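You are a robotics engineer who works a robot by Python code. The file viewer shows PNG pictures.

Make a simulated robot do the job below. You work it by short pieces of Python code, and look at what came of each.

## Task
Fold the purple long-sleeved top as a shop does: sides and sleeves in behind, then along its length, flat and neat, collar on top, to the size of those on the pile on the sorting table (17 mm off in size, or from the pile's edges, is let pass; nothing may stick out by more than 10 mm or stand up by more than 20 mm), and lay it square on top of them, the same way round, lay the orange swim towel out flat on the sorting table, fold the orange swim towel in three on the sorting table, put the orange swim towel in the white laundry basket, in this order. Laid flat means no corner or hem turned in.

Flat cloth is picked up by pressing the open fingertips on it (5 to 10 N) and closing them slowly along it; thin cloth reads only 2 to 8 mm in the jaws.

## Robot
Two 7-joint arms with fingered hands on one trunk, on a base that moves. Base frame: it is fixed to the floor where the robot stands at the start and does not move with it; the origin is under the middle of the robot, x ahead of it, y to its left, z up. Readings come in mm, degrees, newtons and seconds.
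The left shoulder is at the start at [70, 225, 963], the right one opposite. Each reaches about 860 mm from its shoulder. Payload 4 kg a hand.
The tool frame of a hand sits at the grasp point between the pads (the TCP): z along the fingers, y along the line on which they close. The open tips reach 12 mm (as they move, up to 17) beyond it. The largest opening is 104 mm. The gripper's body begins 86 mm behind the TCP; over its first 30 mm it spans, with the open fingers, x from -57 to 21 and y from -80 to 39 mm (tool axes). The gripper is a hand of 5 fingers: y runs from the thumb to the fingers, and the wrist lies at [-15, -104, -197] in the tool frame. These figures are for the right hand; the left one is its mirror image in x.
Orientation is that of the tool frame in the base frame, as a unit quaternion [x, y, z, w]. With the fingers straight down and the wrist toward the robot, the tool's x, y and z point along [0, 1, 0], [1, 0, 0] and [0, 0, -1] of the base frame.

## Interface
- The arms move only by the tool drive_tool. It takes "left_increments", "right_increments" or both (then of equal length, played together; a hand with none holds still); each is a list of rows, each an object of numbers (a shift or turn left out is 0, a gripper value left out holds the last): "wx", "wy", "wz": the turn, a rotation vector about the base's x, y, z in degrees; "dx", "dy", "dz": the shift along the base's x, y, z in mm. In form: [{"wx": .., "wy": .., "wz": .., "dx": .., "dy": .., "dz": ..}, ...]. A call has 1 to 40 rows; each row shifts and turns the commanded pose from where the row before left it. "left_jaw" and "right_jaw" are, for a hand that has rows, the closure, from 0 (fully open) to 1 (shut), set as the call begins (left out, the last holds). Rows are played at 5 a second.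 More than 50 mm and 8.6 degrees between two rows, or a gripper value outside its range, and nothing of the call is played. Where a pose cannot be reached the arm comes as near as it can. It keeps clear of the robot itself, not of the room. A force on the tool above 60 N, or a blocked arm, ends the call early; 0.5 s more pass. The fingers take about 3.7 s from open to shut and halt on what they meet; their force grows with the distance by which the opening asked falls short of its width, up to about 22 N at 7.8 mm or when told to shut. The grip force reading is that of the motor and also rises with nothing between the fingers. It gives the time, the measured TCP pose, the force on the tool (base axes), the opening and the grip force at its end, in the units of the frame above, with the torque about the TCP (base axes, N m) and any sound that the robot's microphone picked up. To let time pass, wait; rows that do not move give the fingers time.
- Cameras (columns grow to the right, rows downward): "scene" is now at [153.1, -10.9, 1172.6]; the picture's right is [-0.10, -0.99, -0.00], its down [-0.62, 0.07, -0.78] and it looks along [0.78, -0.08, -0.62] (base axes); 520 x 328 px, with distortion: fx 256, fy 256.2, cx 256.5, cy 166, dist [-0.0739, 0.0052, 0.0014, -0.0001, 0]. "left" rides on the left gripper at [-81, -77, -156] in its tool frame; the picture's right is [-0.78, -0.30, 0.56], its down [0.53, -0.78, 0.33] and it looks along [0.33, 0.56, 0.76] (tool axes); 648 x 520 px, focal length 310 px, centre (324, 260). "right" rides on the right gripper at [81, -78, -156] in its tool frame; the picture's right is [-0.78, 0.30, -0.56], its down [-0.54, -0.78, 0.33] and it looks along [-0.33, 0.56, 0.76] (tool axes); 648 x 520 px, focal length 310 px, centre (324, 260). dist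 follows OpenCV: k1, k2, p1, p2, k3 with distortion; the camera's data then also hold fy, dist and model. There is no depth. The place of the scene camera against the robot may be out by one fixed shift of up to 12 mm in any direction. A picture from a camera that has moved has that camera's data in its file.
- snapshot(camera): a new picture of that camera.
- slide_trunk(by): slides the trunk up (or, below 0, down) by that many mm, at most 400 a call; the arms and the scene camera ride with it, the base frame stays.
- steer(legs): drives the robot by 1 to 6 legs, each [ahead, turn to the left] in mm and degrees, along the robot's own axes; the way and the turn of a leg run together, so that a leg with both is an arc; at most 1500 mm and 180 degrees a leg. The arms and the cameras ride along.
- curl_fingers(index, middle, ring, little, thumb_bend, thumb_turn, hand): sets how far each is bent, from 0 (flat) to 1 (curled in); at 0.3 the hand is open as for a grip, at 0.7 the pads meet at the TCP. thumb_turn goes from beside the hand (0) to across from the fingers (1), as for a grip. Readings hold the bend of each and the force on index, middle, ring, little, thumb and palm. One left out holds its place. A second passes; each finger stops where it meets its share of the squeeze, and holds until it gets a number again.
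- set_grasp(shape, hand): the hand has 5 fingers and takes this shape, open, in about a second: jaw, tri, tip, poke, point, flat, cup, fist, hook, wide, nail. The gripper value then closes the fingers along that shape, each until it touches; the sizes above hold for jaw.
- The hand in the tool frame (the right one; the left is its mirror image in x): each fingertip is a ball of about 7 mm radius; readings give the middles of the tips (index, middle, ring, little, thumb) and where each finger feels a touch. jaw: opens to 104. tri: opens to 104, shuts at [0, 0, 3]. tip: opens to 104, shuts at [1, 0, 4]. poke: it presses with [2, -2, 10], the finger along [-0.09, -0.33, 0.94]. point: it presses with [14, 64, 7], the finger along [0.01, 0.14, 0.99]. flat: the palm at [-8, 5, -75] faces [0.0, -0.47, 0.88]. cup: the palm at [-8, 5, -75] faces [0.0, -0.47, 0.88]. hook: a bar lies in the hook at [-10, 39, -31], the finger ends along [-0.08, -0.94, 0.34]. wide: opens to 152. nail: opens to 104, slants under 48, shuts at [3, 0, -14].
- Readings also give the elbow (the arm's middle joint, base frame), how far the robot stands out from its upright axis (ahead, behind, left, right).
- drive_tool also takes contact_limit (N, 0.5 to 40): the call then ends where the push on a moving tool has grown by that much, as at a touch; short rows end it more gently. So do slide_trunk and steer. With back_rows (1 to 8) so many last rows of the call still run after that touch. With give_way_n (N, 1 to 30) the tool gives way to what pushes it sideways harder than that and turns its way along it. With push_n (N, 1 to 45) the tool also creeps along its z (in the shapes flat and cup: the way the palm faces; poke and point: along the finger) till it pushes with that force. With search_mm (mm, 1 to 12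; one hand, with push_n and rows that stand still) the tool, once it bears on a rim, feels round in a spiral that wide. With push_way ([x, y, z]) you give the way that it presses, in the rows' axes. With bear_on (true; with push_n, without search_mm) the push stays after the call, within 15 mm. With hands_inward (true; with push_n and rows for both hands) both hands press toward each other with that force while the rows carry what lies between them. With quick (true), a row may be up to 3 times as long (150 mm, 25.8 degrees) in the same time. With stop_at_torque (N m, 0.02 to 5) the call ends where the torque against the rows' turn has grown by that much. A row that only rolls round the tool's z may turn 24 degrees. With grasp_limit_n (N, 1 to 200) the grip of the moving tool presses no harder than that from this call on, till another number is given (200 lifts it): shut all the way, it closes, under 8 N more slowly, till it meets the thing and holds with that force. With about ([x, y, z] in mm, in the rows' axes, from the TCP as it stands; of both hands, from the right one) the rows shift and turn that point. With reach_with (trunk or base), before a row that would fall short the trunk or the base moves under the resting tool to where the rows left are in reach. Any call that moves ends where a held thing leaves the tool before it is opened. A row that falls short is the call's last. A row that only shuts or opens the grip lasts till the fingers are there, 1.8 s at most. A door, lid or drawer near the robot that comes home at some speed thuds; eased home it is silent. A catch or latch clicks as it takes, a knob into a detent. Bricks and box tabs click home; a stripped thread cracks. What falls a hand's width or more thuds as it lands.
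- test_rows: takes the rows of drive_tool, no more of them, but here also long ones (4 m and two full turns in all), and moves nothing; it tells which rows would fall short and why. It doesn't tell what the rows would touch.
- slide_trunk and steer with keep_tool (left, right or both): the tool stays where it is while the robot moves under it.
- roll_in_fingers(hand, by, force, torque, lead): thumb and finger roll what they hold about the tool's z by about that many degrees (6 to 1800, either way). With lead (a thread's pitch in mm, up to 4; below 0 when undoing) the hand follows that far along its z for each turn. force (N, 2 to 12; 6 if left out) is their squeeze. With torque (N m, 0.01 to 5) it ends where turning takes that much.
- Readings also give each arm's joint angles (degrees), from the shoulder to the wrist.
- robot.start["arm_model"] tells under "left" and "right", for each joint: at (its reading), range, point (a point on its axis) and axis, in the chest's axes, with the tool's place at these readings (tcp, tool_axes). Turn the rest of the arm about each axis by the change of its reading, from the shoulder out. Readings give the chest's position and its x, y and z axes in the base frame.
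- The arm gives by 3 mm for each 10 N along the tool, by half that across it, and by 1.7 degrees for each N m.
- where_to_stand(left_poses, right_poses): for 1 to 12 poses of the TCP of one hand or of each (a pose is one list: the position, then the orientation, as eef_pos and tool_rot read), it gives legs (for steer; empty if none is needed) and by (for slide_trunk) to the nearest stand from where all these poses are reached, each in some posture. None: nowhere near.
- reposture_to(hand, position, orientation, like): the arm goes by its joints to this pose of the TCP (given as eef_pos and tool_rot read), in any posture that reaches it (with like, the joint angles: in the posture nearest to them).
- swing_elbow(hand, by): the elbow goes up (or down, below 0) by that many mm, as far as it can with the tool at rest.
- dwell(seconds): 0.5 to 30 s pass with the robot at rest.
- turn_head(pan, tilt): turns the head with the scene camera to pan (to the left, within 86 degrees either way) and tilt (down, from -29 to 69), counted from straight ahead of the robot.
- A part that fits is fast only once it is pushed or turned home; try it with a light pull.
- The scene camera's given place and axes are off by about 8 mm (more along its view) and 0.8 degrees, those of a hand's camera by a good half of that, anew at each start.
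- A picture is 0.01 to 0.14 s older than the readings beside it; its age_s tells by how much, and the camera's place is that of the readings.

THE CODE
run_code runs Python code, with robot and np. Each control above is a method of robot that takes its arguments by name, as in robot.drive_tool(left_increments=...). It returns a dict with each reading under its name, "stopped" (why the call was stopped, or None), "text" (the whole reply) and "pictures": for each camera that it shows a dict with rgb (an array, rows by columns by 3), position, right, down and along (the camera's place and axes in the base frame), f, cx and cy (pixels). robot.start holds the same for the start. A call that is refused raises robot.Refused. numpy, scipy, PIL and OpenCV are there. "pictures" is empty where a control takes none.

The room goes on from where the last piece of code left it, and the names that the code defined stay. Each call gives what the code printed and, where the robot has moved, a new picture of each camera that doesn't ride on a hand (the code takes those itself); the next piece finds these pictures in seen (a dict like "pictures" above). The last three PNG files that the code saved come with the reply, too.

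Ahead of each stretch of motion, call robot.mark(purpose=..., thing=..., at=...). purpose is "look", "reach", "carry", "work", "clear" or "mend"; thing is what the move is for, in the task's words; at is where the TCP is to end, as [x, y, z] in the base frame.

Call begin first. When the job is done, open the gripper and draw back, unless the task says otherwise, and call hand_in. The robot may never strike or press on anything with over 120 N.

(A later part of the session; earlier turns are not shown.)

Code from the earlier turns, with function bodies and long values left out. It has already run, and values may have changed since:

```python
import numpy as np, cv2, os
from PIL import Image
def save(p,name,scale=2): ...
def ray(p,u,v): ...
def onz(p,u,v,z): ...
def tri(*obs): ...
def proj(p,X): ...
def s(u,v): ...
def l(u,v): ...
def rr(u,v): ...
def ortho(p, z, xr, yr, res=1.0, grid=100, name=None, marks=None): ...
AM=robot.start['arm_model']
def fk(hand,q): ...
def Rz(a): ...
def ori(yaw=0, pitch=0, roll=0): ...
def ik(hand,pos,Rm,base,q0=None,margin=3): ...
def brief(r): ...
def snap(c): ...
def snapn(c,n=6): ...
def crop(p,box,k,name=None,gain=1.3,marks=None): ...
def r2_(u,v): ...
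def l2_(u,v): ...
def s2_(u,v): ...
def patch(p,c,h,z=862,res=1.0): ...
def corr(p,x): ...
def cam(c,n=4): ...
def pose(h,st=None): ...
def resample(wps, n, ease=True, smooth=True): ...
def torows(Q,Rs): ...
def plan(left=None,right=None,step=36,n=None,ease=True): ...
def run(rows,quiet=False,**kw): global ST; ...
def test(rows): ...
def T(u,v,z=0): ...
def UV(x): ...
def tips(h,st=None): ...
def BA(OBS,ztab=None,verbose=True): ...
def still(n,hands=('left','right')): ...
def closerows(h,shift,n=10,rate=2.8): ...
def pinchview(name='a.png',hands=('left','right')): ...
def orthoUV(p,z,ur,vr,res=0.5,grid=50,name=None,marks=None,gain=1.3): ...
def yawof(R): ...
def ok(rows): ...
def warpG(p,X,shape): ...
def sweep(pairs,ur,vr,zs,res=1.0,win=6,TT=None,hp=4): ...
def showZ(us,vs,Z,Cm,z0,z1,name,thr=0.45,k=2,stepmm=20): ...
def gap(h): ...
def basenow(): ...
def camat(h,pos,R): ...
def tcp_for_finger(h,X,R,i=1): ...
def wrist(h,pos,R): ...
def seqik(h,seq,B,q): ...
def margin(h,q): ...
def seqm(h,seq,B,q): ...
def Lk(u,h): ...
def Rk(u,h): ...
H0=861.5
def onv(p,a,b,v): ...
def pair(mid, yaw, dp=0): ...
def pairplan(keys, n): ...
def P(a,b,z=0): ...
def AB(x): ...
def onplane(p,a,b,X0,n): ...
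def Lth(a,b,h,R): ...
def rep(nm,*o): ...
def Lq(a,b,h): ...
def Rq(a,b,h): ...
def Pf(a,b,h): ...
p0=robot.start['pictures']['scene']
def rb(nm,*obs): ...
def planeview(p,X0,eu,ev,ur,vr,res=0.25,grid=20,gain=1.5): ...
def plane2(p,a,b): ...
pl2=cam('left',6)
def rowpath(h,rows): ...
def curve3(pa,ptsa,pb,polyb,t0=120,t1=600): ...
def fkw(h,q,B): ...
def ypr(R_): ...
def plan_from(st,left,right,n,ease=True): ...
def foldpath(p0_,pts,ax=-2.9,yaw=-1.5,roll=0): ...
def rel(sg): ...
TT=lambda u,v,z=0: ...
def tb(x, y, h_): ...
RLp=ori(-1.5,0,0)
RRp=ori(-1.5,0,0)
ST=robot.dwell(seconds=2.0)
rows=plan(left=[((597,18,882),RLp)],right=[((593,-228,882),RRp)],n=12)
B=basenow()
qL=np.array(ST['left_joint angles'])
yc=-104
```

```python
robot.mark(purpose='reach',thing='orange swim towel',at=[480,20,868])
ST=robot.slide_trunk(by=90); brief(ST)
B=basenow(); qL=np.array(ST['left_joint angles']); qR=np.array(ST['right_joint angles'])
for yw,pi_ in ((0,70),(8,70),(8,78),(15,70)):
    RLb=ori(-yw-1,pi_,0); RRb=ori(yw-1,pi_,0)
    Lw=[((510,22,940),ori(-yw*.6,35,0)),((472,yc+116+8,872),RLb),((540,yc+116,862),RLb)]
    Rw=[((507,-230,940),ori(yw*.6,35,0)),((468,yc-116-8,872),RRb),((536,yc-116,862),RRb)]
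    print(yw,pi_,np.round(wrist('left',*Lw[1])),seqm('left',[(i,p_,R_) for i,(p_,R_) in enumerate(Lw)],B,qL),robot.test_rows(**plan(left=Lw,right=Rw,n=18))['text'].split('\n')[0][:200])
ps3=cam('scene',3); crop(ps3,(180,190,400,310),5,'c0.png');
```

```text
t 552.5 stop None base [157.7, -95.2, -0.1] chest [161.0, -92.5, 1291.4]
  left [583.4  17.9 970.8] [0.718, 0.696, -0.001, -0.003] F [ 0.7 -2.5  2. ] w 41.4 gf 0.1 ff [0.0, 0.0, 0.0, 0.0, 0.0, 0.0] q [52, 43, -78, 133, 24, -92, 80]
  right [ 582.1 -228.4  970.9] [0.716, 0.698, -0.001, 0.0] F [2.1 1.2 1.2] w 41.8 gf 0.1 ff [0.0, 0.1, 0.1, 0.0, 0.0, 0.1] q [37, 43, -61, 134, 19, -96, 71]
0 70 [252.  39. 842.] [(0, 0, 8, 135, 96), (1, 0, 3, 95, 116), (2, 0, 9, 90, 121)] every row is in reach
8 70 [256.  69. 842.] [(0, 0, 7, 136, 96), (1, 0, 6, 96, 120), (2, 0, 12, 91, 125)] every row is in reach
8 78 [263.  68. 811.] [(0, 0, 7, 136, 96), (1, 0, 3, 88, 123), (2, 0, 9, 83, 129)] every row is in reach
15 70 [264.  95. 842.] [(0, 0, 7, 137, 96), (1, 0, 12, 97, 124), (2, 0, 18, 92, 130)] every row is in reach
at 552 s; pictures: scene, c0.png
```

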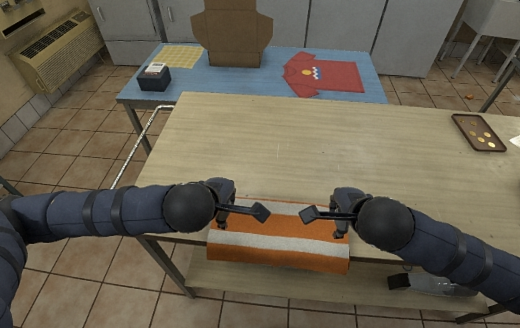

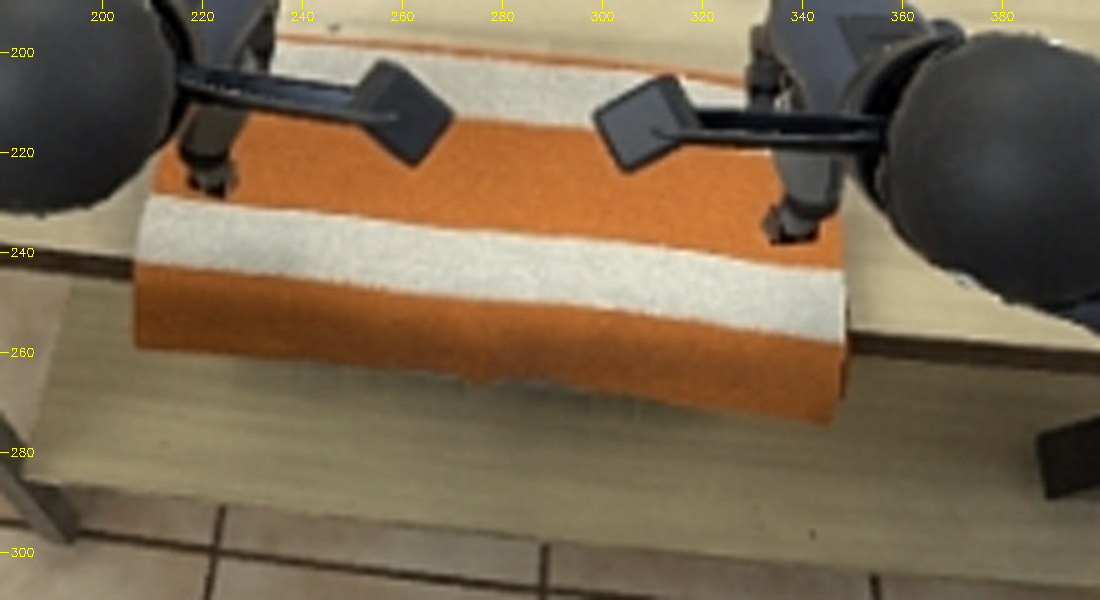

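```python
yw,pi_=10,78
RLb=ori(-yw-1,pi_,0); RRb=ori(yw-1,pi_,0)
Lw=[((505,22,945),ori(-yw*.6,38,0)),((472,yc+126,858),RLb)]
Rw=[((502,-230,945),ori(yw*.6,38,0)),((468,yc-126,858),RRb)]
rows=plan(left=Lw,right=Rw,n=14)
if ok(rows):
    run(rows,left_jaw=0.3,right_jaw=0.3)
    pl3=cam('left',4); pr3=cam('right',4); ps3=cam('scene',3); save(pl3,'l.png',2); save(pr3,'r.png',2); crop(ps3,(180,190,400,310),5,'c0.png');
    print(np.round(pl3['position']),np.round(tips('left')),np.round(tips('right')))
```

```text
t 555.7 stop None base [157.7, -95.2, -0.1] chest [160.4, -92.4, 1291.0]
  left [471.7  21.8 859.3] [0.598, 0.493, 0.402, 0.489] F [ 5.1 -0.5  1.2] w 72.8 gf 0.2 ff [0.0, 0.0, 0.0, 0.0, 0.0, 0.1] q [12, 34, -102, 85, -106, -102, 129]
  right [ 467.2 -229.2  859.2] [0.504, 0.592, 0.481, 0.406] F [2.8 3.  1.5] w 70.4 gf 0.0 ff [0.0, 0.1, 0.0, 0.0, 0.1, 0.0] q [5, 37, -92, 86, -111, -99, 132]
[286. -23. 812.] [[482.  14. 901.]
 [486.  30. 901.]
 [486.  47. 901.]
 [476.  64. 903.]
 [466.  23. 815.]] [[ 479. -221.  900.]
 [ 482. -237.  901.]
 [ 480. -254.  902.]
 [ 470. -272.  905.]
 [ 461. -230.  815.]]
at 556 s; pictures: scene, l.png, r.png, c0.png
```

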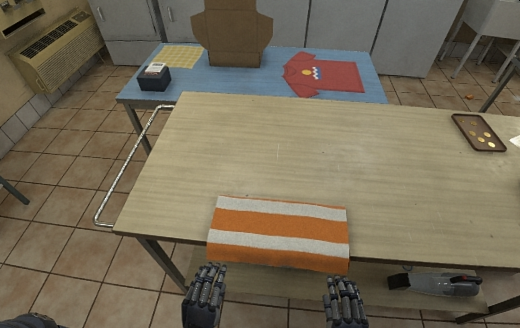

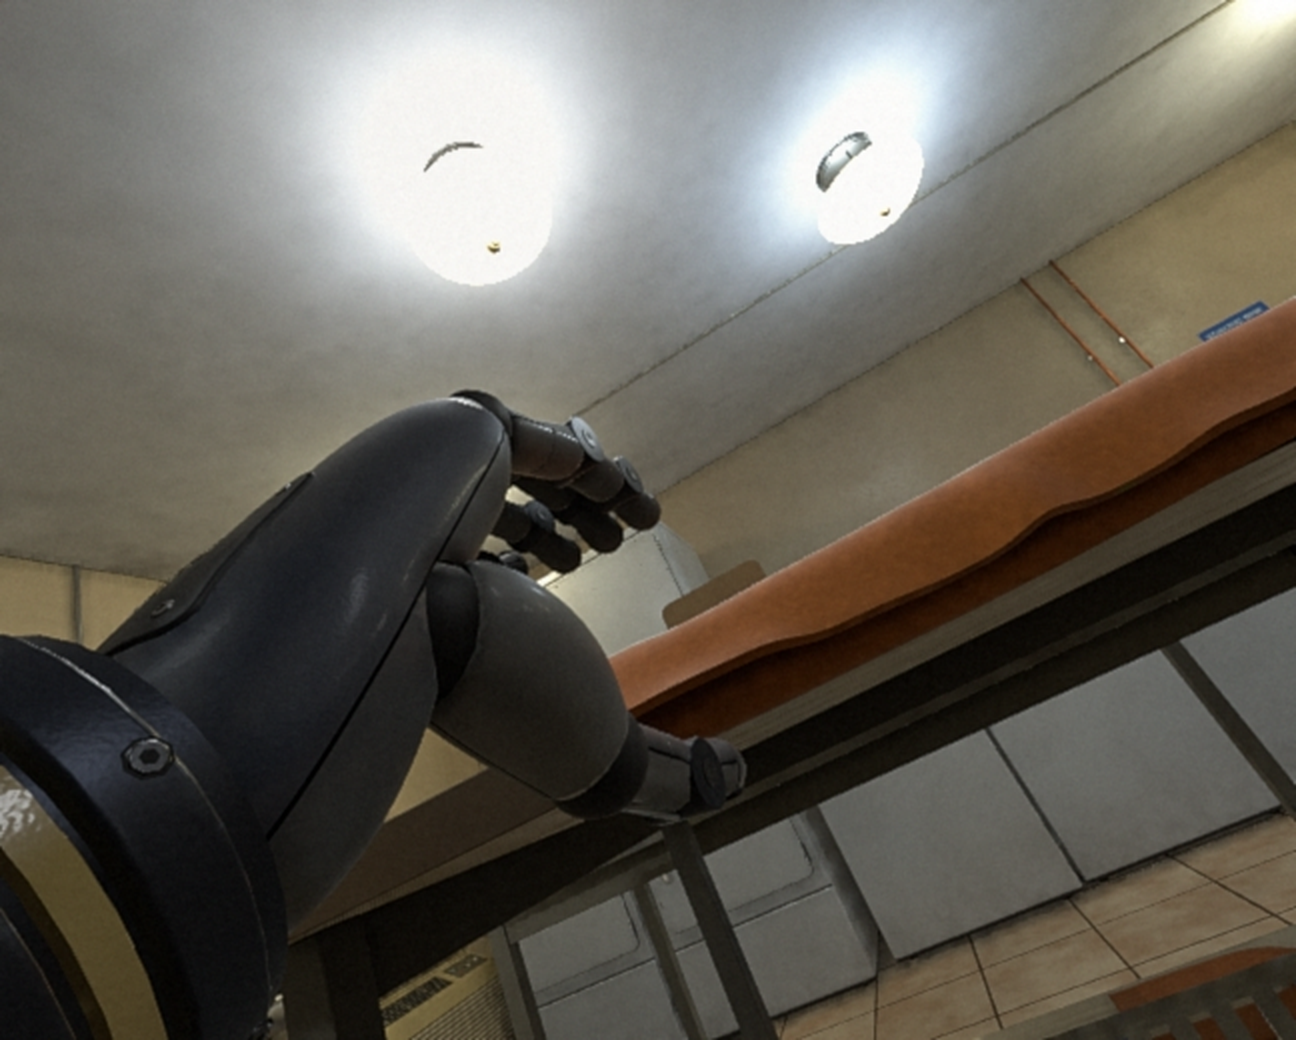

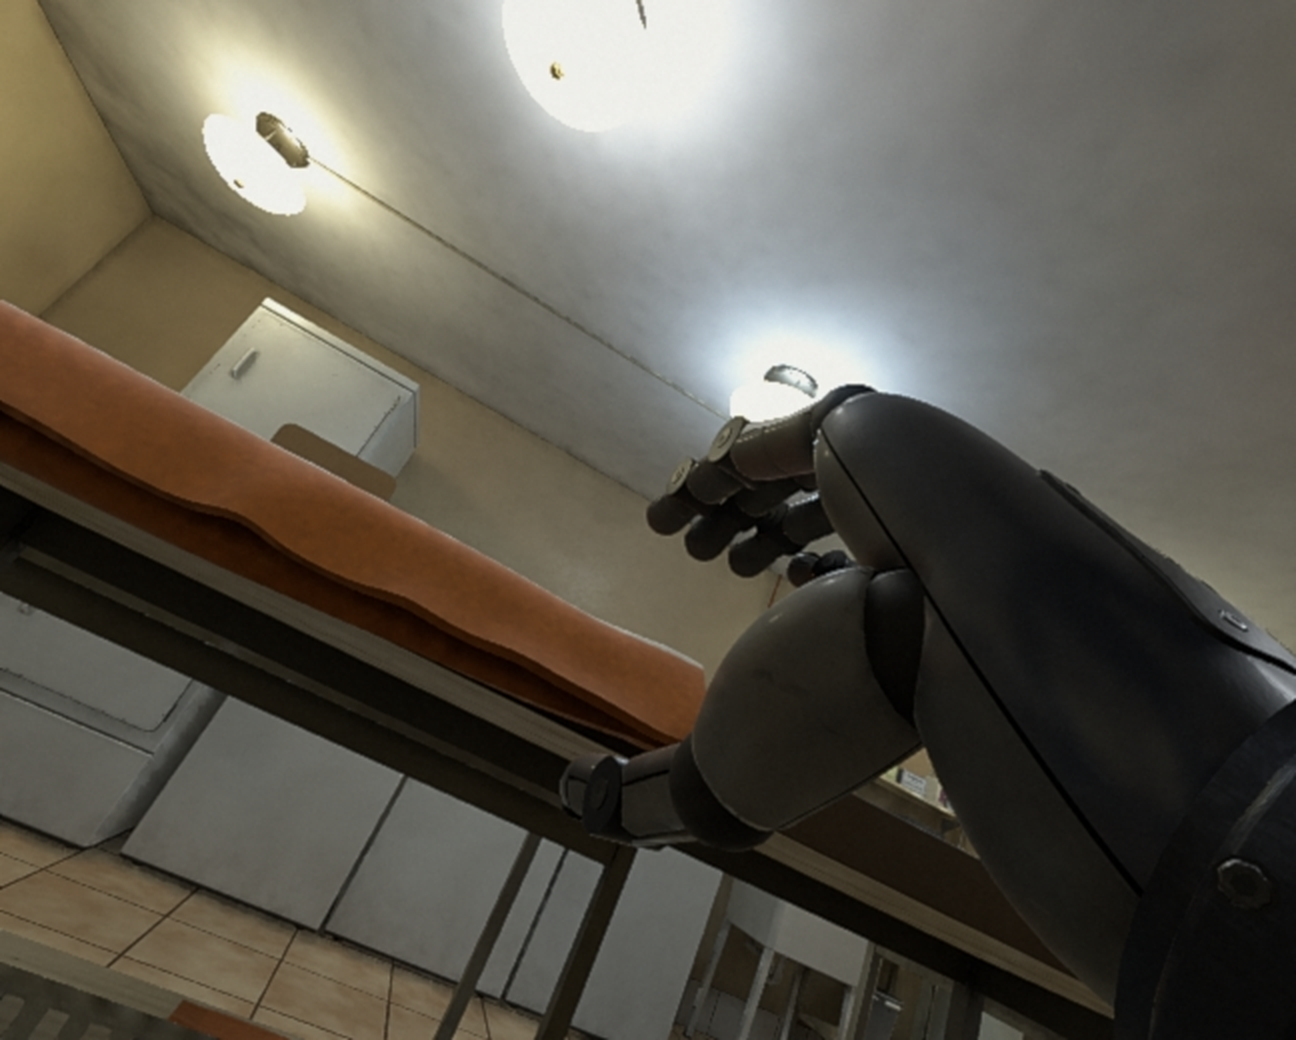

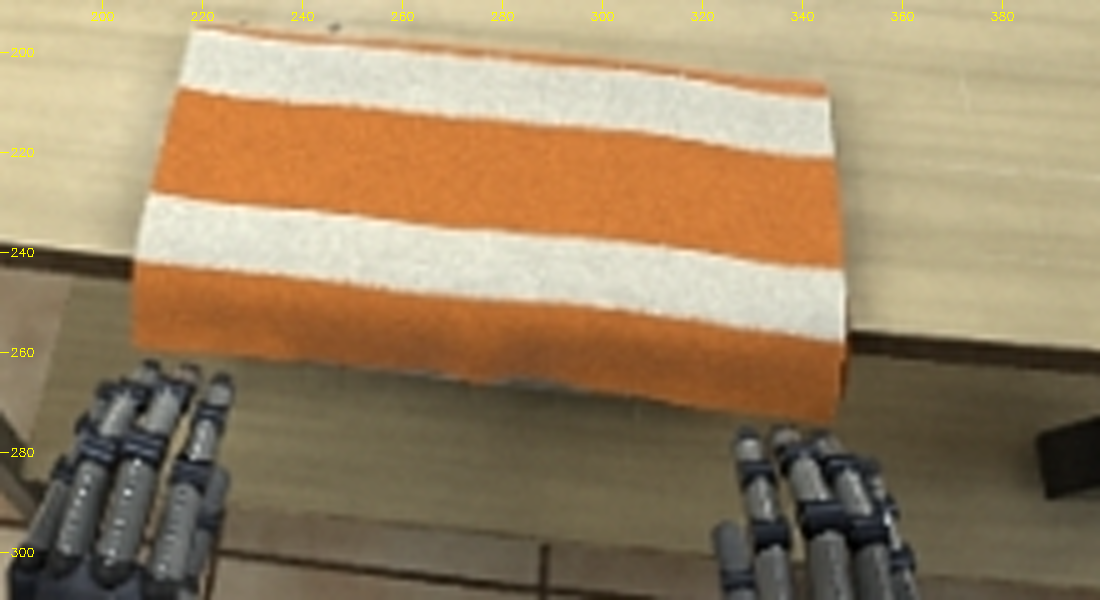

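```python
hemS=[(206.5,259.5),(230,261),(250,263),(275,266),(290,265.5),(310,269),(330,272),(346,274.5)]
print('hem L',np.round(curve3(pl3,[(320,357),(350,341),(385,323),(430,306),(490,281)],ps3,hemS,150,400)))
print('hem R',np.round(curve3(pr3,[(335,369),(305,355),(265,332),(210,301)],ps3,hemS,150,400)))
for x_ in (525,535,545):
    print(x_,[np.round(onplane(p_,u,v,np.array([x_,0,0.]),np.array([1.,0,0]))).tolist() for p_,u,v in [(pl3,355,368),(pl3,420,340),(pr3,300,367),(pr3,250,343)]])
print('table lower edge',[np.round(onplane(p_,u,v,np.array([555,0,0.]),np.array([1.,0,0]))).tolist() for p_,u,v in [(pl3,250,410),(pr3,450,447)]])
rb('back leg top',(pl3,590,322),(pr3,12,283))
a=crop(pl3,(280,260,480,420),4,gain=2.5); b=crop(pr3,(170,260,370,420),4,gain=2.5); Image.fromarray(np.hstack([a,b])).save('a.png')
```

```text
hem L [[515.  53. 843.]
 [516.  27. 843.]
 [516.  -2. 844.]
 [517. -35. 840.]
 [517. -78. 837.]]
hem R [[ 509. -265.  839.]
 [ 512. -241.  839.]
 [ 513. -209.  841.]
 [ 516. -166.  843.]]
525 [[525.0, 35.0, 826.0], [525.0, -17.0, 823.0], [525.0, -245.0, 831.0], [525.0, -204.0, 830.0]]
535 [[535.0, 37.0, 826.0], [535.0, -17.0, 824.0], [535.0, -248.0, 832.0], [535.0, -205.0, 831.0]]
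545 [[545.0, 39.0, 827.0], [545.0, -17.0, 824.0], [545.0, -251.0, 832.0], [545.0, -207.0, 832.0]]
table lower edge [[555.0, 147.0, 835.0], [555.0, -419.0, 829.0]]
back leg top [466. -92. 800.] [12.4, 13.9]
at 556 s; pictures: a.png
```

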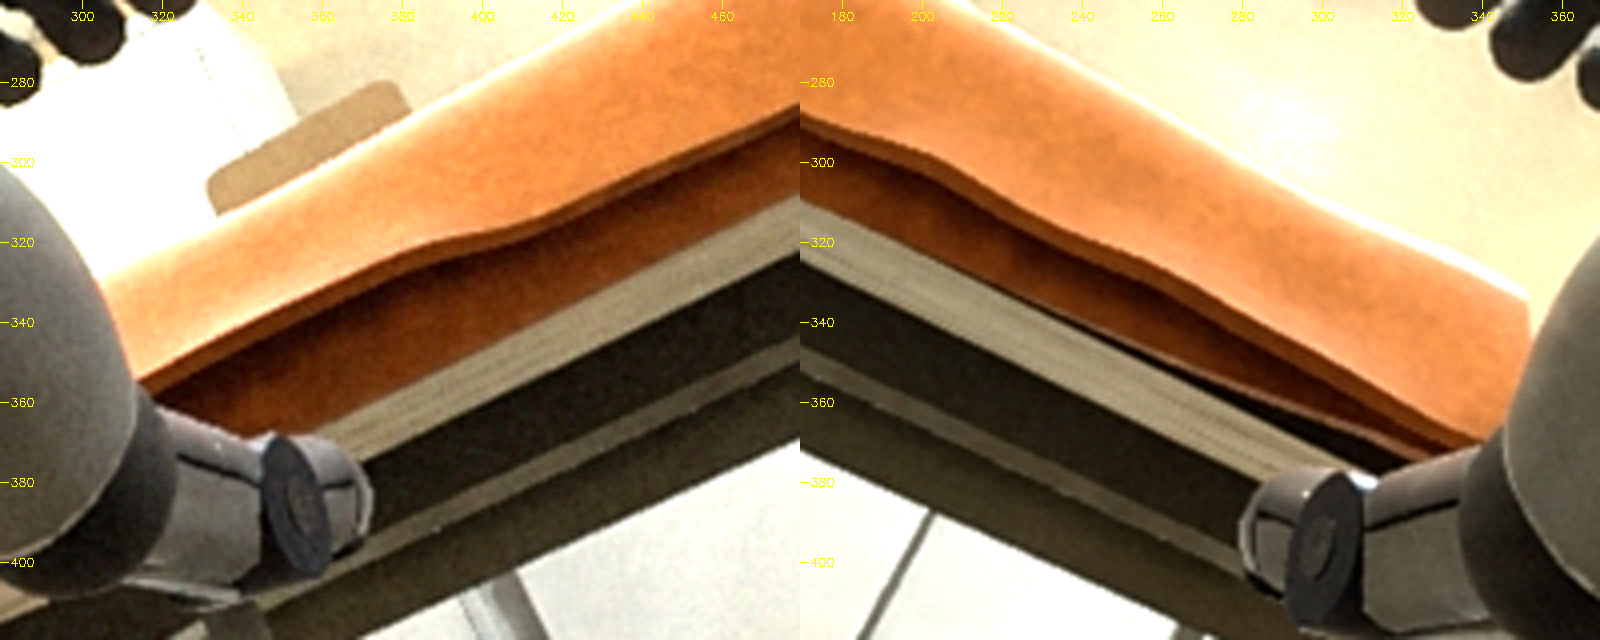

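```python
def tth(h,X,R_,half=47.): return np.array(X,float)-R_@np.array([0,-half,2.5])
xe={'left':557.3,'right':553.8}; yy={'left':14.,'right':-222.}; RRb_={'left':RLb,'right':RRb}
def thumbpath(h,pts,half=47.): return [(tth(h,(xe[h]+dx,yy[h],z_),RRb_[h],half),RRb_[h]) for dx,z_ in pts]
pts=[(-40,811),(-11,814),(-12,824),(-26,843),(-28,852)]
rows=plan(left=thumbpath('left',pts),right=thumbpath('right',pts),n=13)
robot.mark(purpose='reach',thing='orange swim towel',at=[553,12,898])
if ok(rows):
    run(rows,left_jaw=0.23,right_jaw=0.23,quiet=True)
    print(np.round(tips('left')[[0,4]]),np.round(tips('right')[[0,4]]))
    pl3=cam('left',3); pr3=cam('right',3); ps3=cam('scene',3)
    a=crop(pl3,(280,260,480,440),4,gain=2.0); b=crop(pr3,(170,260,370,440),4,gain=2.0); Image.fromarray(np.hstack([a,b])).save('a.png'); crop(ps3,(180,190,400,310),5,'c0.png');
```

```text
[[549.   4. 943.]
 [529.  13. 850.]] [[ 546. -213.  942.]
 [ 527. -223.  850.]]
at 559 s; pictures: scene, a.png, c0.png
```

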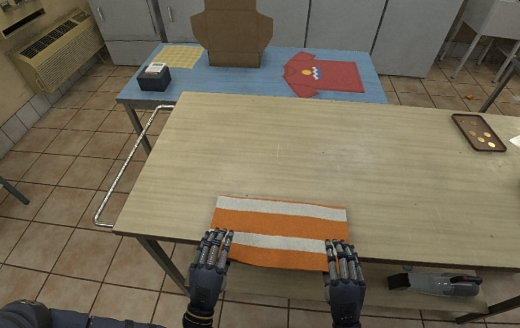

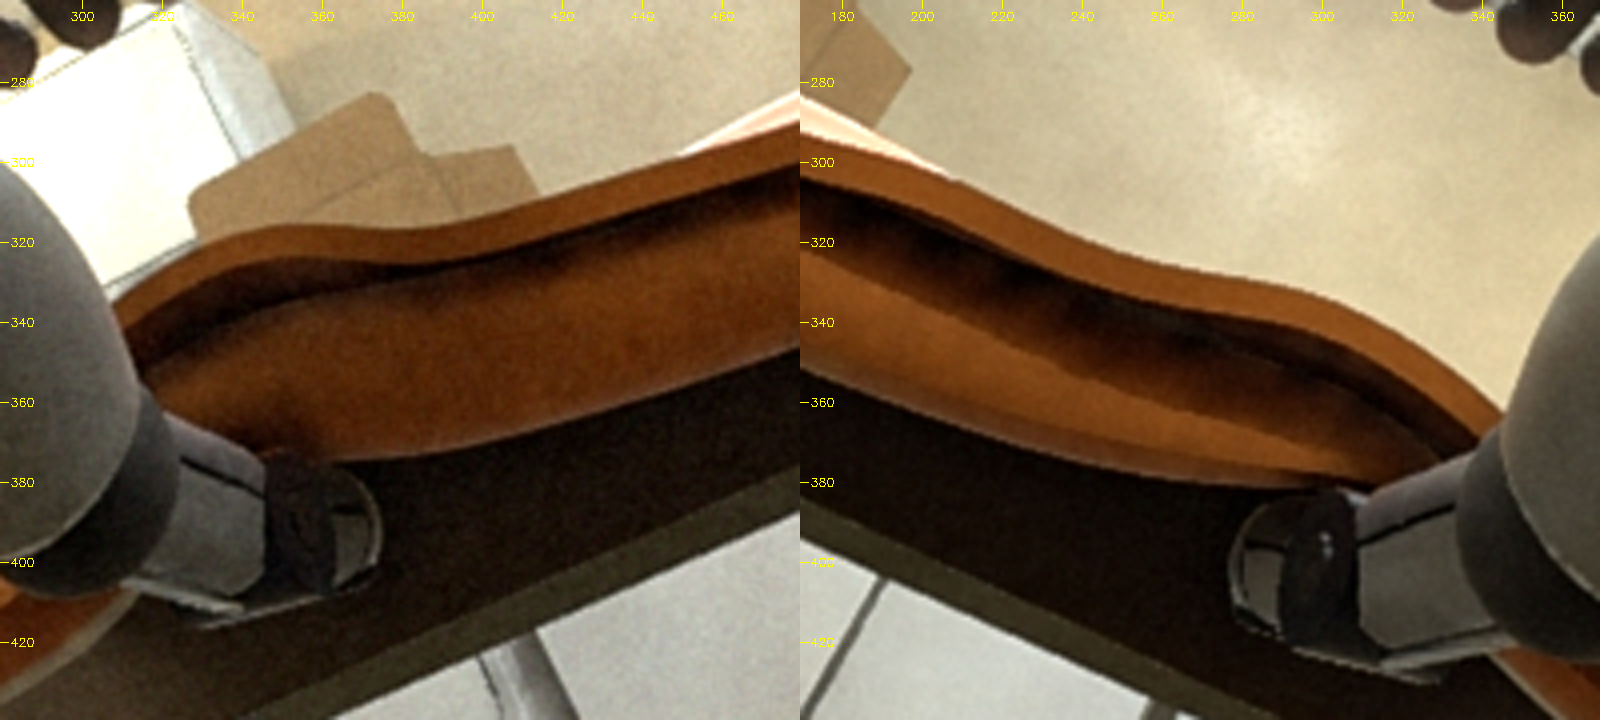

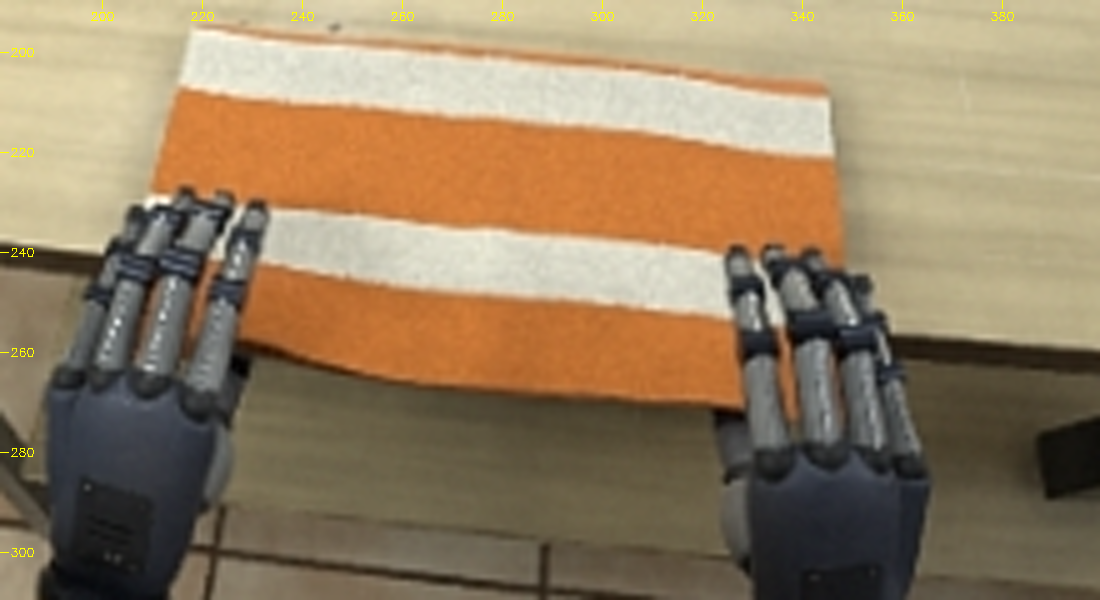

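```python
pts=[(-13,856)]
run(plan(left=thumbpath('left',pts),right=thumbpath('right',pts),n=3),quiet=True)
print(np.round(tips('left')[[0,4]]),np.round(tips('right')[[0,4]]))
def closeon(h,shift,n=17,rate=2.7):
    d=-pose(h)[1][:,1]; out=[]; left=shift
    for i in range(n):
        s_=0 if i==0 else min(rate,left); left-=s_; out.append(dict(dx=float(d[0]*s_),dy=float(d[1]*s_),dz=float(d[2]*s_)))
    return out
robot.mark(purpose='work',thing='orange swim towel',at=[544,13,868])
run({'left_increments':closeon('left',34),'right_increments':closeon('right',34)},left_jaw=1.0,right_jaw=1.0)
print(gap('left'),gap('right'),np.round(tips('left')[[0,1,4]]),np.round(tips('right')[[0,1,4]]))
pl3=cam('left',3); pr3=cam('right',3); ps3=cam('scene',3)
a=crop(pl3,(280,220,480,400),4,gain=2.0); b=crop(pr3,(170,220,370,400),4,gain=2.0); Image.fromarray(np.hstack([a,b])).save('a.png'); crop(ps3,(180,190,400,310),5,'c0.png');
```

```text
[[564.   4. 946.]
 [545.  13. 853.]] [[ 561. -212.  947.]
 [ 542. -221.  855.]]
t 566.1 stop None base [157.7, -95.2, -0.1] chest [159.3, -92.5, 1291.6]
  left [543.4  13.3 872.7] [0.6, 0.491, 0.404, 0.485] F [5.8 0.1 5. ] w 0.0 gf 22.0 ff [0.0, 0.1, 0.0, 0.1, 0.0, 0.0] q [16, 34, -95, 86, -104, -93, 131]
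  right [ 540.9 -221.3  873.5] [0.504, 0.587, 0.482, 0.411] F [ 2.3  3.1 10.7] w 0.0 gf 21.8 ff [0.0, 0.0, 0.0, 0.0, 0.0, 0.0] q [12, 36, -89, 86, -106, -92, 132]
20.2 18.3 [[548.   8. 876.]
 [551.  25. 876.]
 [544.  13. 856.]] [[ 544. -213.  875.]
 [ 547. -228.  876.]
 [ 541. -220.  858.]]
at 566 s; pictures: scene, a.png, c0.png
```

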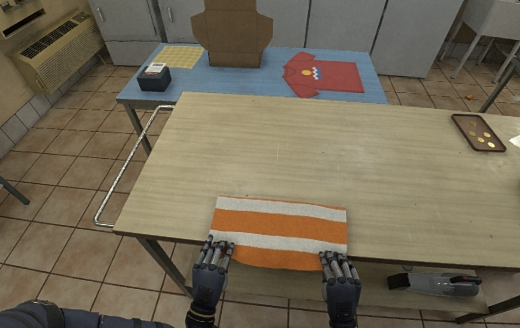

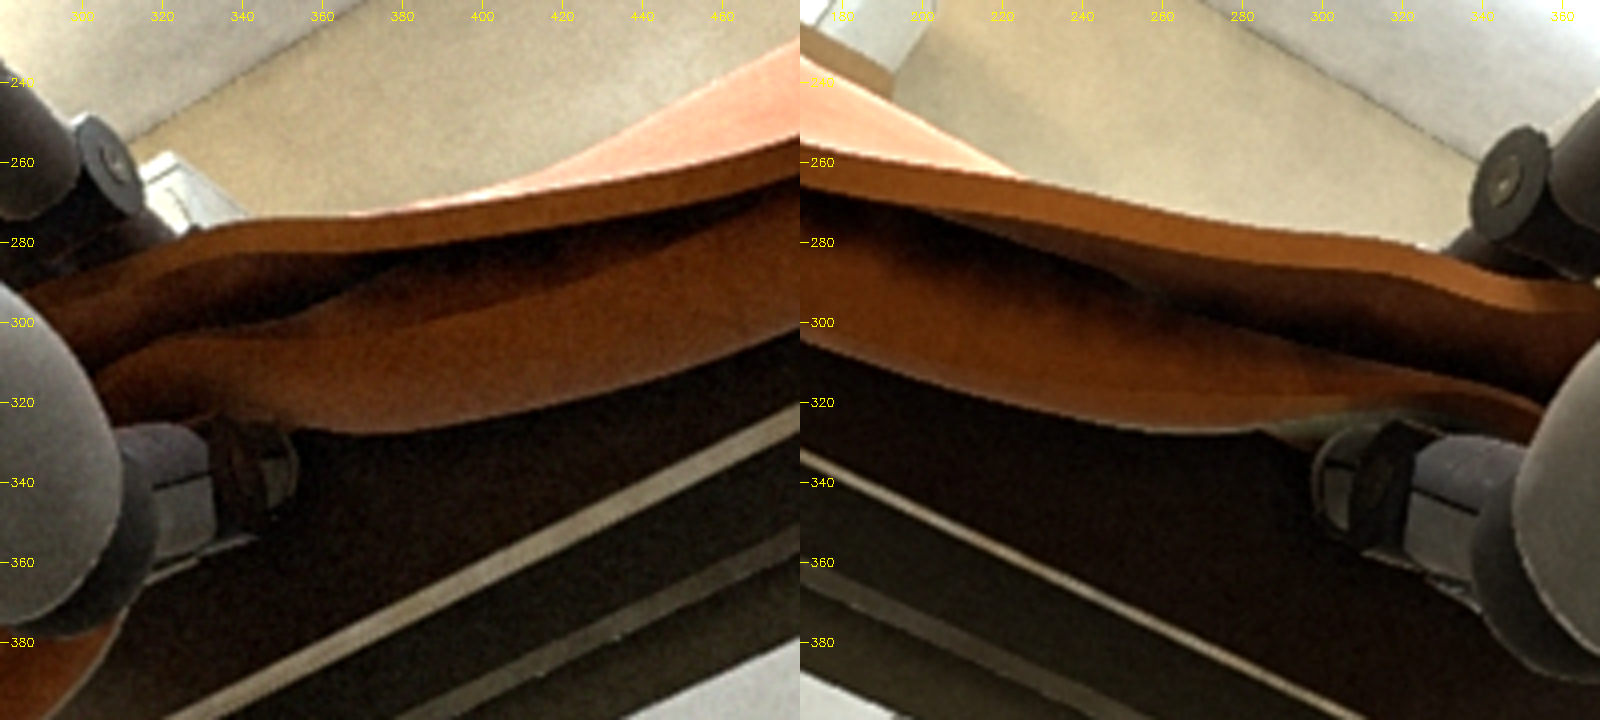

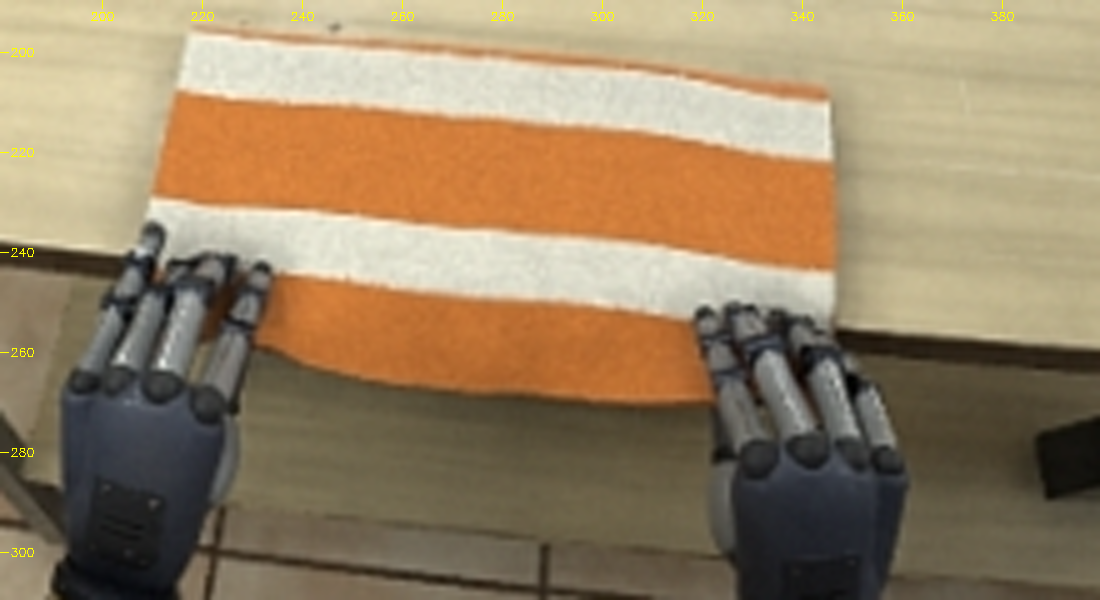

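```python
import inspect
ps=cam('scene'); pl=cam('left'); pr=cam('right')
save(ps,'s.png',2); save(pl,'l.png',1); save(pr,'r.png',1)
print(AM['right']['range'])
```

```text
[[-66.0, 170.0], [-23.0, 147.0], [-147.0, 147.0], [2.0, 144.0], [-164.0, 164.0], [-115.0, 115.0], [-172.0, 172.0]]
at 566 s; pictures: s.png, l.png, r.png
```

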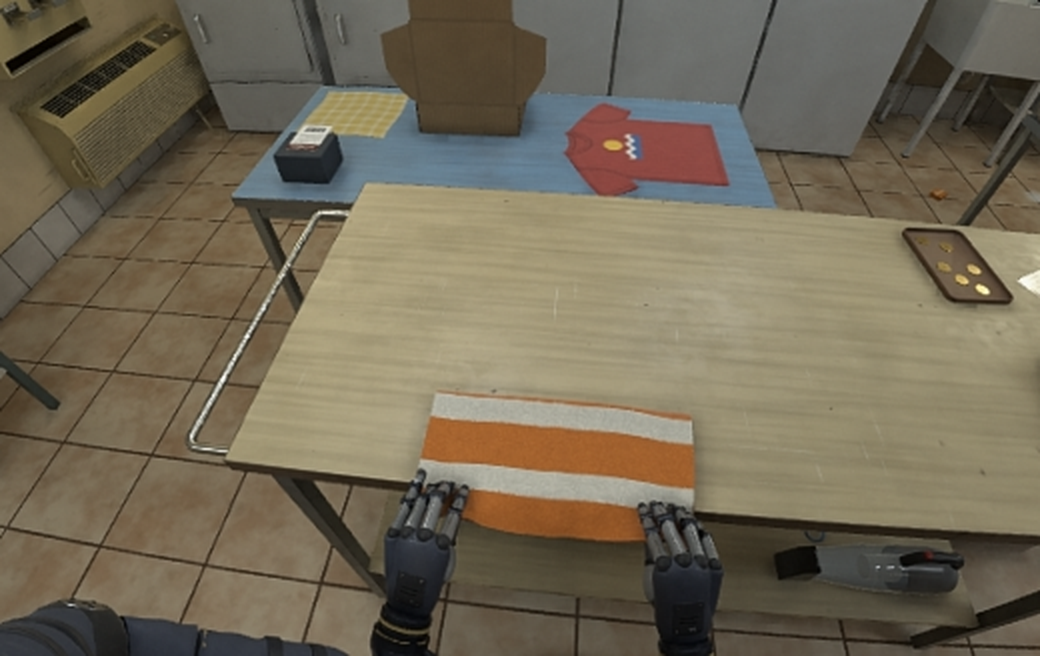

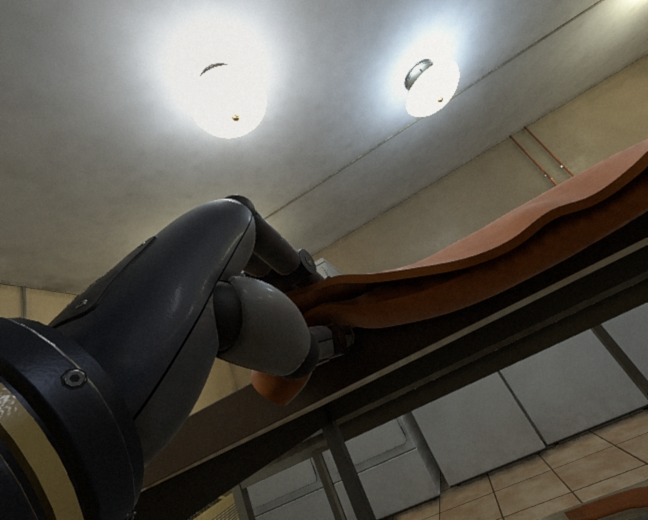

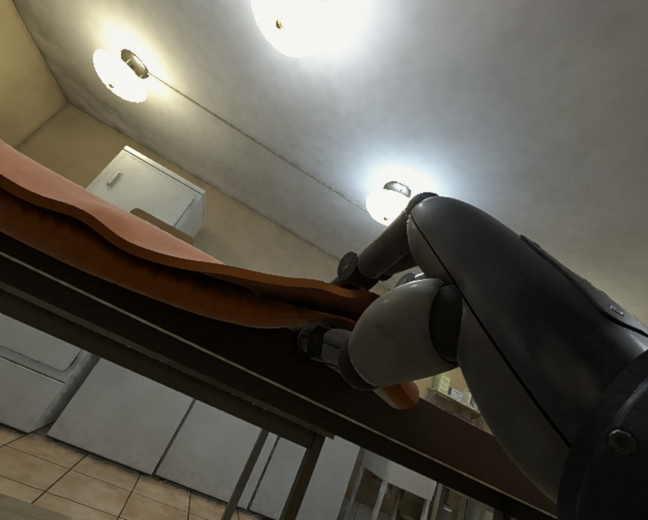

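```python
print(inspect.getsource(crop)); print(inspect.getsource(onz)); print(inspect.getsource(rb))
for p in (pl,pr): print(p['position'],p['along'])
crop(pl,(400,330,648,520),4,'l.png',2.0)
crop(pr,(0,330,250,520),4,'r.png',2.0)
print(onz(pl,610,495,492), onz(pl,610,495,285), onz(pl,610,495,0))
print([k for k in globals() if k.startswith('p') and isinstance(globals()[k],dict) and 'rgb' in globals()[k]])
```

```text
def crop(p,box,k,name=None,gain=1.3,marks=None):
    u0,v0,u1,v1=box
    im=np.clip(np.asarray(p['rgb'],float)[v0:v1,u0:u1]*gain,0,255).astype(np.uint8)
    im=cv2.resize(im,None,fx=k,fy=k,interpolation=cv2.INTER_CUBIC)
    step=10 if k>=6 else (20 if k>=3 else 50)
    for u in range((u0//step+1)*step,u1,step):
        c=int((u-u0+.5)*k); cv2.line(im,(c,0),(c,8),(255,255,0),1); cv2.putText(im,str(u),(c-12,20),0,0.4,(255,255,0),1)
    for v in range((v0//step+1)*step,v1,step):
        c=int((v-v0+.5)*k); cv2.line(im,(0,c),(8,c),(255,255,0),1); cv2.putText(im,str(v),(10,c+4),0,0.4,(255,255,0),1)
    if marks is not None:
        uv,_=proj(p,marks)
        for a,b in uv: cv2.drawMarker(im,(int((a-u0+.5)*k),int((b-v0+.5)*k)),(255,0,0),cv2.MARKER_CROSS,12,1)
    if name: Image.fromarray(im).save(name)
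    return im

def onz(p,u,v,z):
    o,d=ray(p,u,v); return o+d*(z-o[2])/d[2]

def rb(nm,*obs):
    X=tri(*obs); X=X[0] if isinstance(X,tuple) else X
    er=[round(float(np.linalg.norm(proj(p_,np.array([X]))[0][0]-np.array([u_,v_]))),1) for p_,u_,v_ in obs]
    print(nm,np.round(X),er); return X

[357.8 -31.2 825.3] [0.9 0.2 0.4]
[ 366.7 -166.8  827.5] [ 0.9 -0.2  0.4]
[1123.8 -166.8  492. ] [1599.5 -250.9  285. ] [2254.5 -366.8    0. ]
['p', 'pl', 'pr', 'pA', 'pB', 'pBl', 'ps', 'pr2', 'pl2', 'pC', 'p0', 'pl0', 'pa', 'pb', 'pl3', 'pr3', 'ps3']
at 566 s; pictures: l.png, r.png
```

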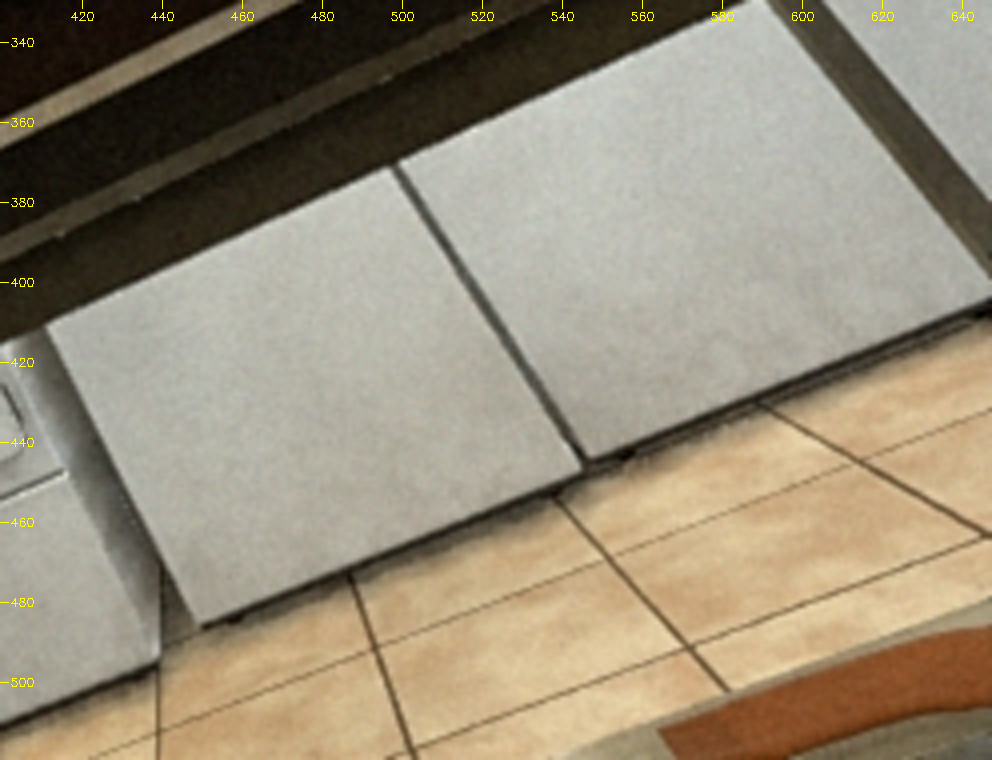

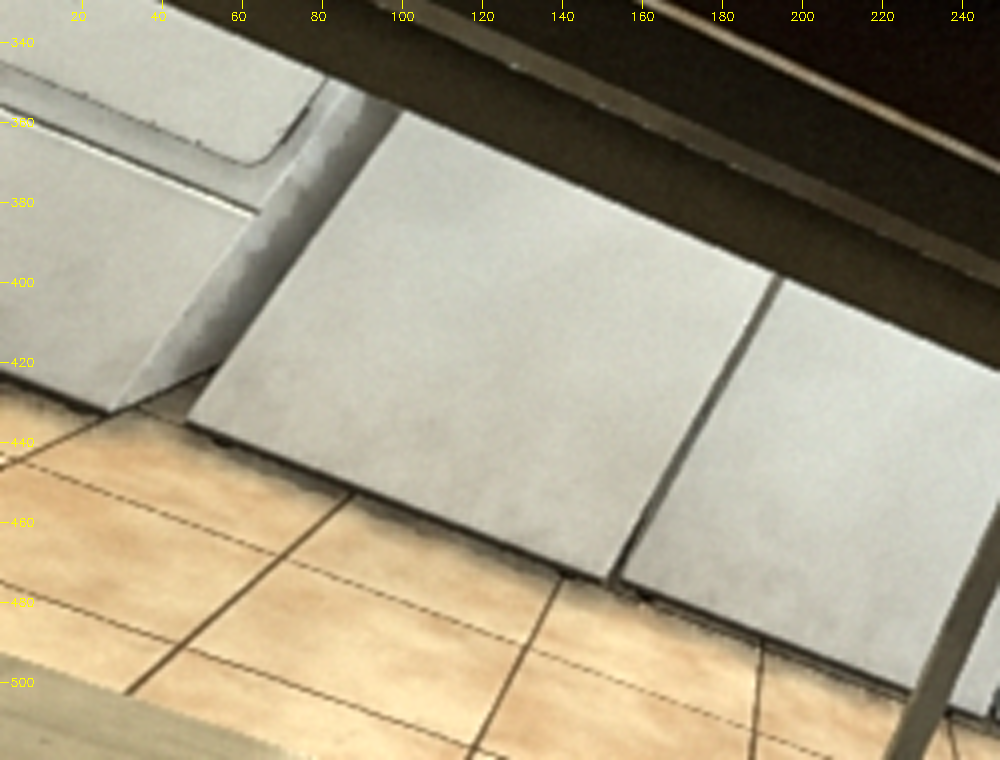

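```python
names=['p','pA','pB','pBl','pr2','pl2','pC','p0','pl0','pa','pb','pl3','pr3','ps3']
ims=[]
for k in names:
    p_=globals()[k]; im=cv2.resize(np.asarray(p_['rgb']).astype(np.uint8),(400,300)); cv2.putText(im,k,(5,20),0,0.7,(255,255,0),2); ims.append(im)
    print(k,np.round(p_['position']),np.round(p_['along'],2))
while len(ims)%4: ims.append(np.zeros_like(ims[0]))
Image.fromarray(np.vstack([np.hstack(ims[i:i+4]) for i in range(0,len(ims),4)])).save('all.png')
import os; print([f for f in os.listdir('.') if f.endswith('png')])
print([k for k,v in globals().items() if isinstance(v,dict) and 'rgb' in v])
```

```text
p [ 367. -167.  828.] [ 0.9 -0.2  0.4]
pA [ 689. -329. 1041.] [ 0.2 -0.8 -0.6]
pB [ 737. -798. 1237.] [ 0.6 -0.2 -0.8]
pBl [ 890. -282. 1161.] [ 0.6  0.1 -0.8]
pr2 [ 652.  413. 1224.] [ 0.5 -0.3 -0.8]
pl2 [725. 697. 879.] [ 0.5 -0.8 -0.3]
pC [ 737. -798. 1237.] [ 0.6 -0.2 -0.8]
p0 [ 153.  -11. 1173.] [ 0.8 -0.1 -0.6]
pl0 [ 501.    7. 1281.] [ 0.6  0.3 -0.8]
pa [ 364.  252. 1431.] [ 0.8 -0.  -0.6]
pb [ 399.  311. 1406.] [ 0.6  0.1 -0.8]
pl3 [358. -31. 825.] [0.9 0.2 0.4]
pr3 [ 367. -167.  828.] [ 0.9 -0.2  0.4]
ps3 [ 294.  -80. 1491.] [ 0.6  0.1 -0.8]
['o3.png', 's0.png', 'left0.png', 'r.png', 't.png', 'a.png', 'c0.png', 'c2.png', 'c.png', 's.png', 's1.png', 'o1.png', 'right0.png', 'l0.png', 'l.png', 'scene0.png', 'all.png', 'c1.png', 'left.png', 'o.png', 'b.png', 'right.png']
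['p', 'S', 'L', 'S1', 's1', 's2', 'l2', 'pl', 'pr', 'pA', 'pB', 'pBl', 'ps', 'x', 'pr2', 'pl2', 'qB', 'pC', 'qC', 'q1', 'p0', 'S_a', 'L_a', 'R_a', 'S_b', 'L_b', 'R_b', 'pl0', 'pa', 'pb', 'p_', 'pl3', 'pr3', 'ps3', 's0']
at 566 s; pictures: all.png
```

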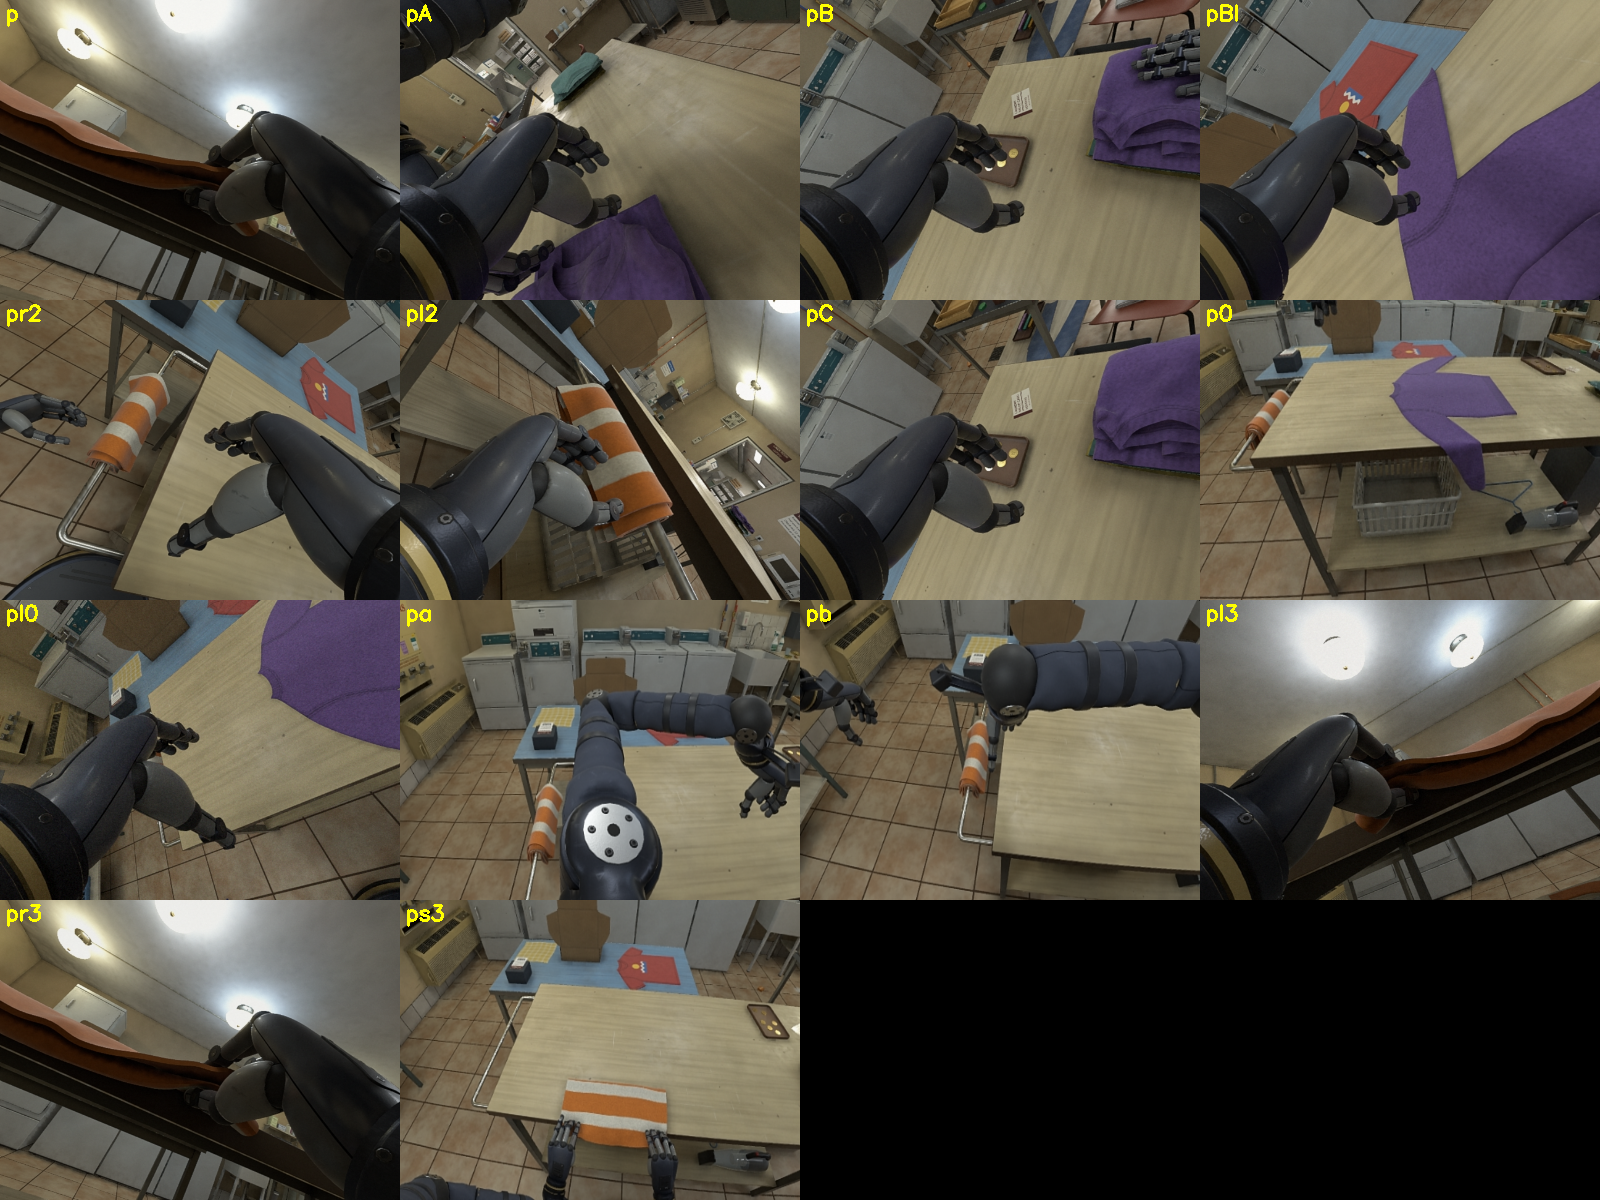

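```python
crop(p0,(100,150,400,310),5,'a.png',2.0,marks=np.array([[712,135,492],[712,-342,492],[1045,135,492],[1045,-342,492],[712,135,285],[712,-342,285]]))
crop(pl2,(0,0,648,520),2,'b.png',2.2)
```

```text
at 566 s; pictures: a.png, b.png
```

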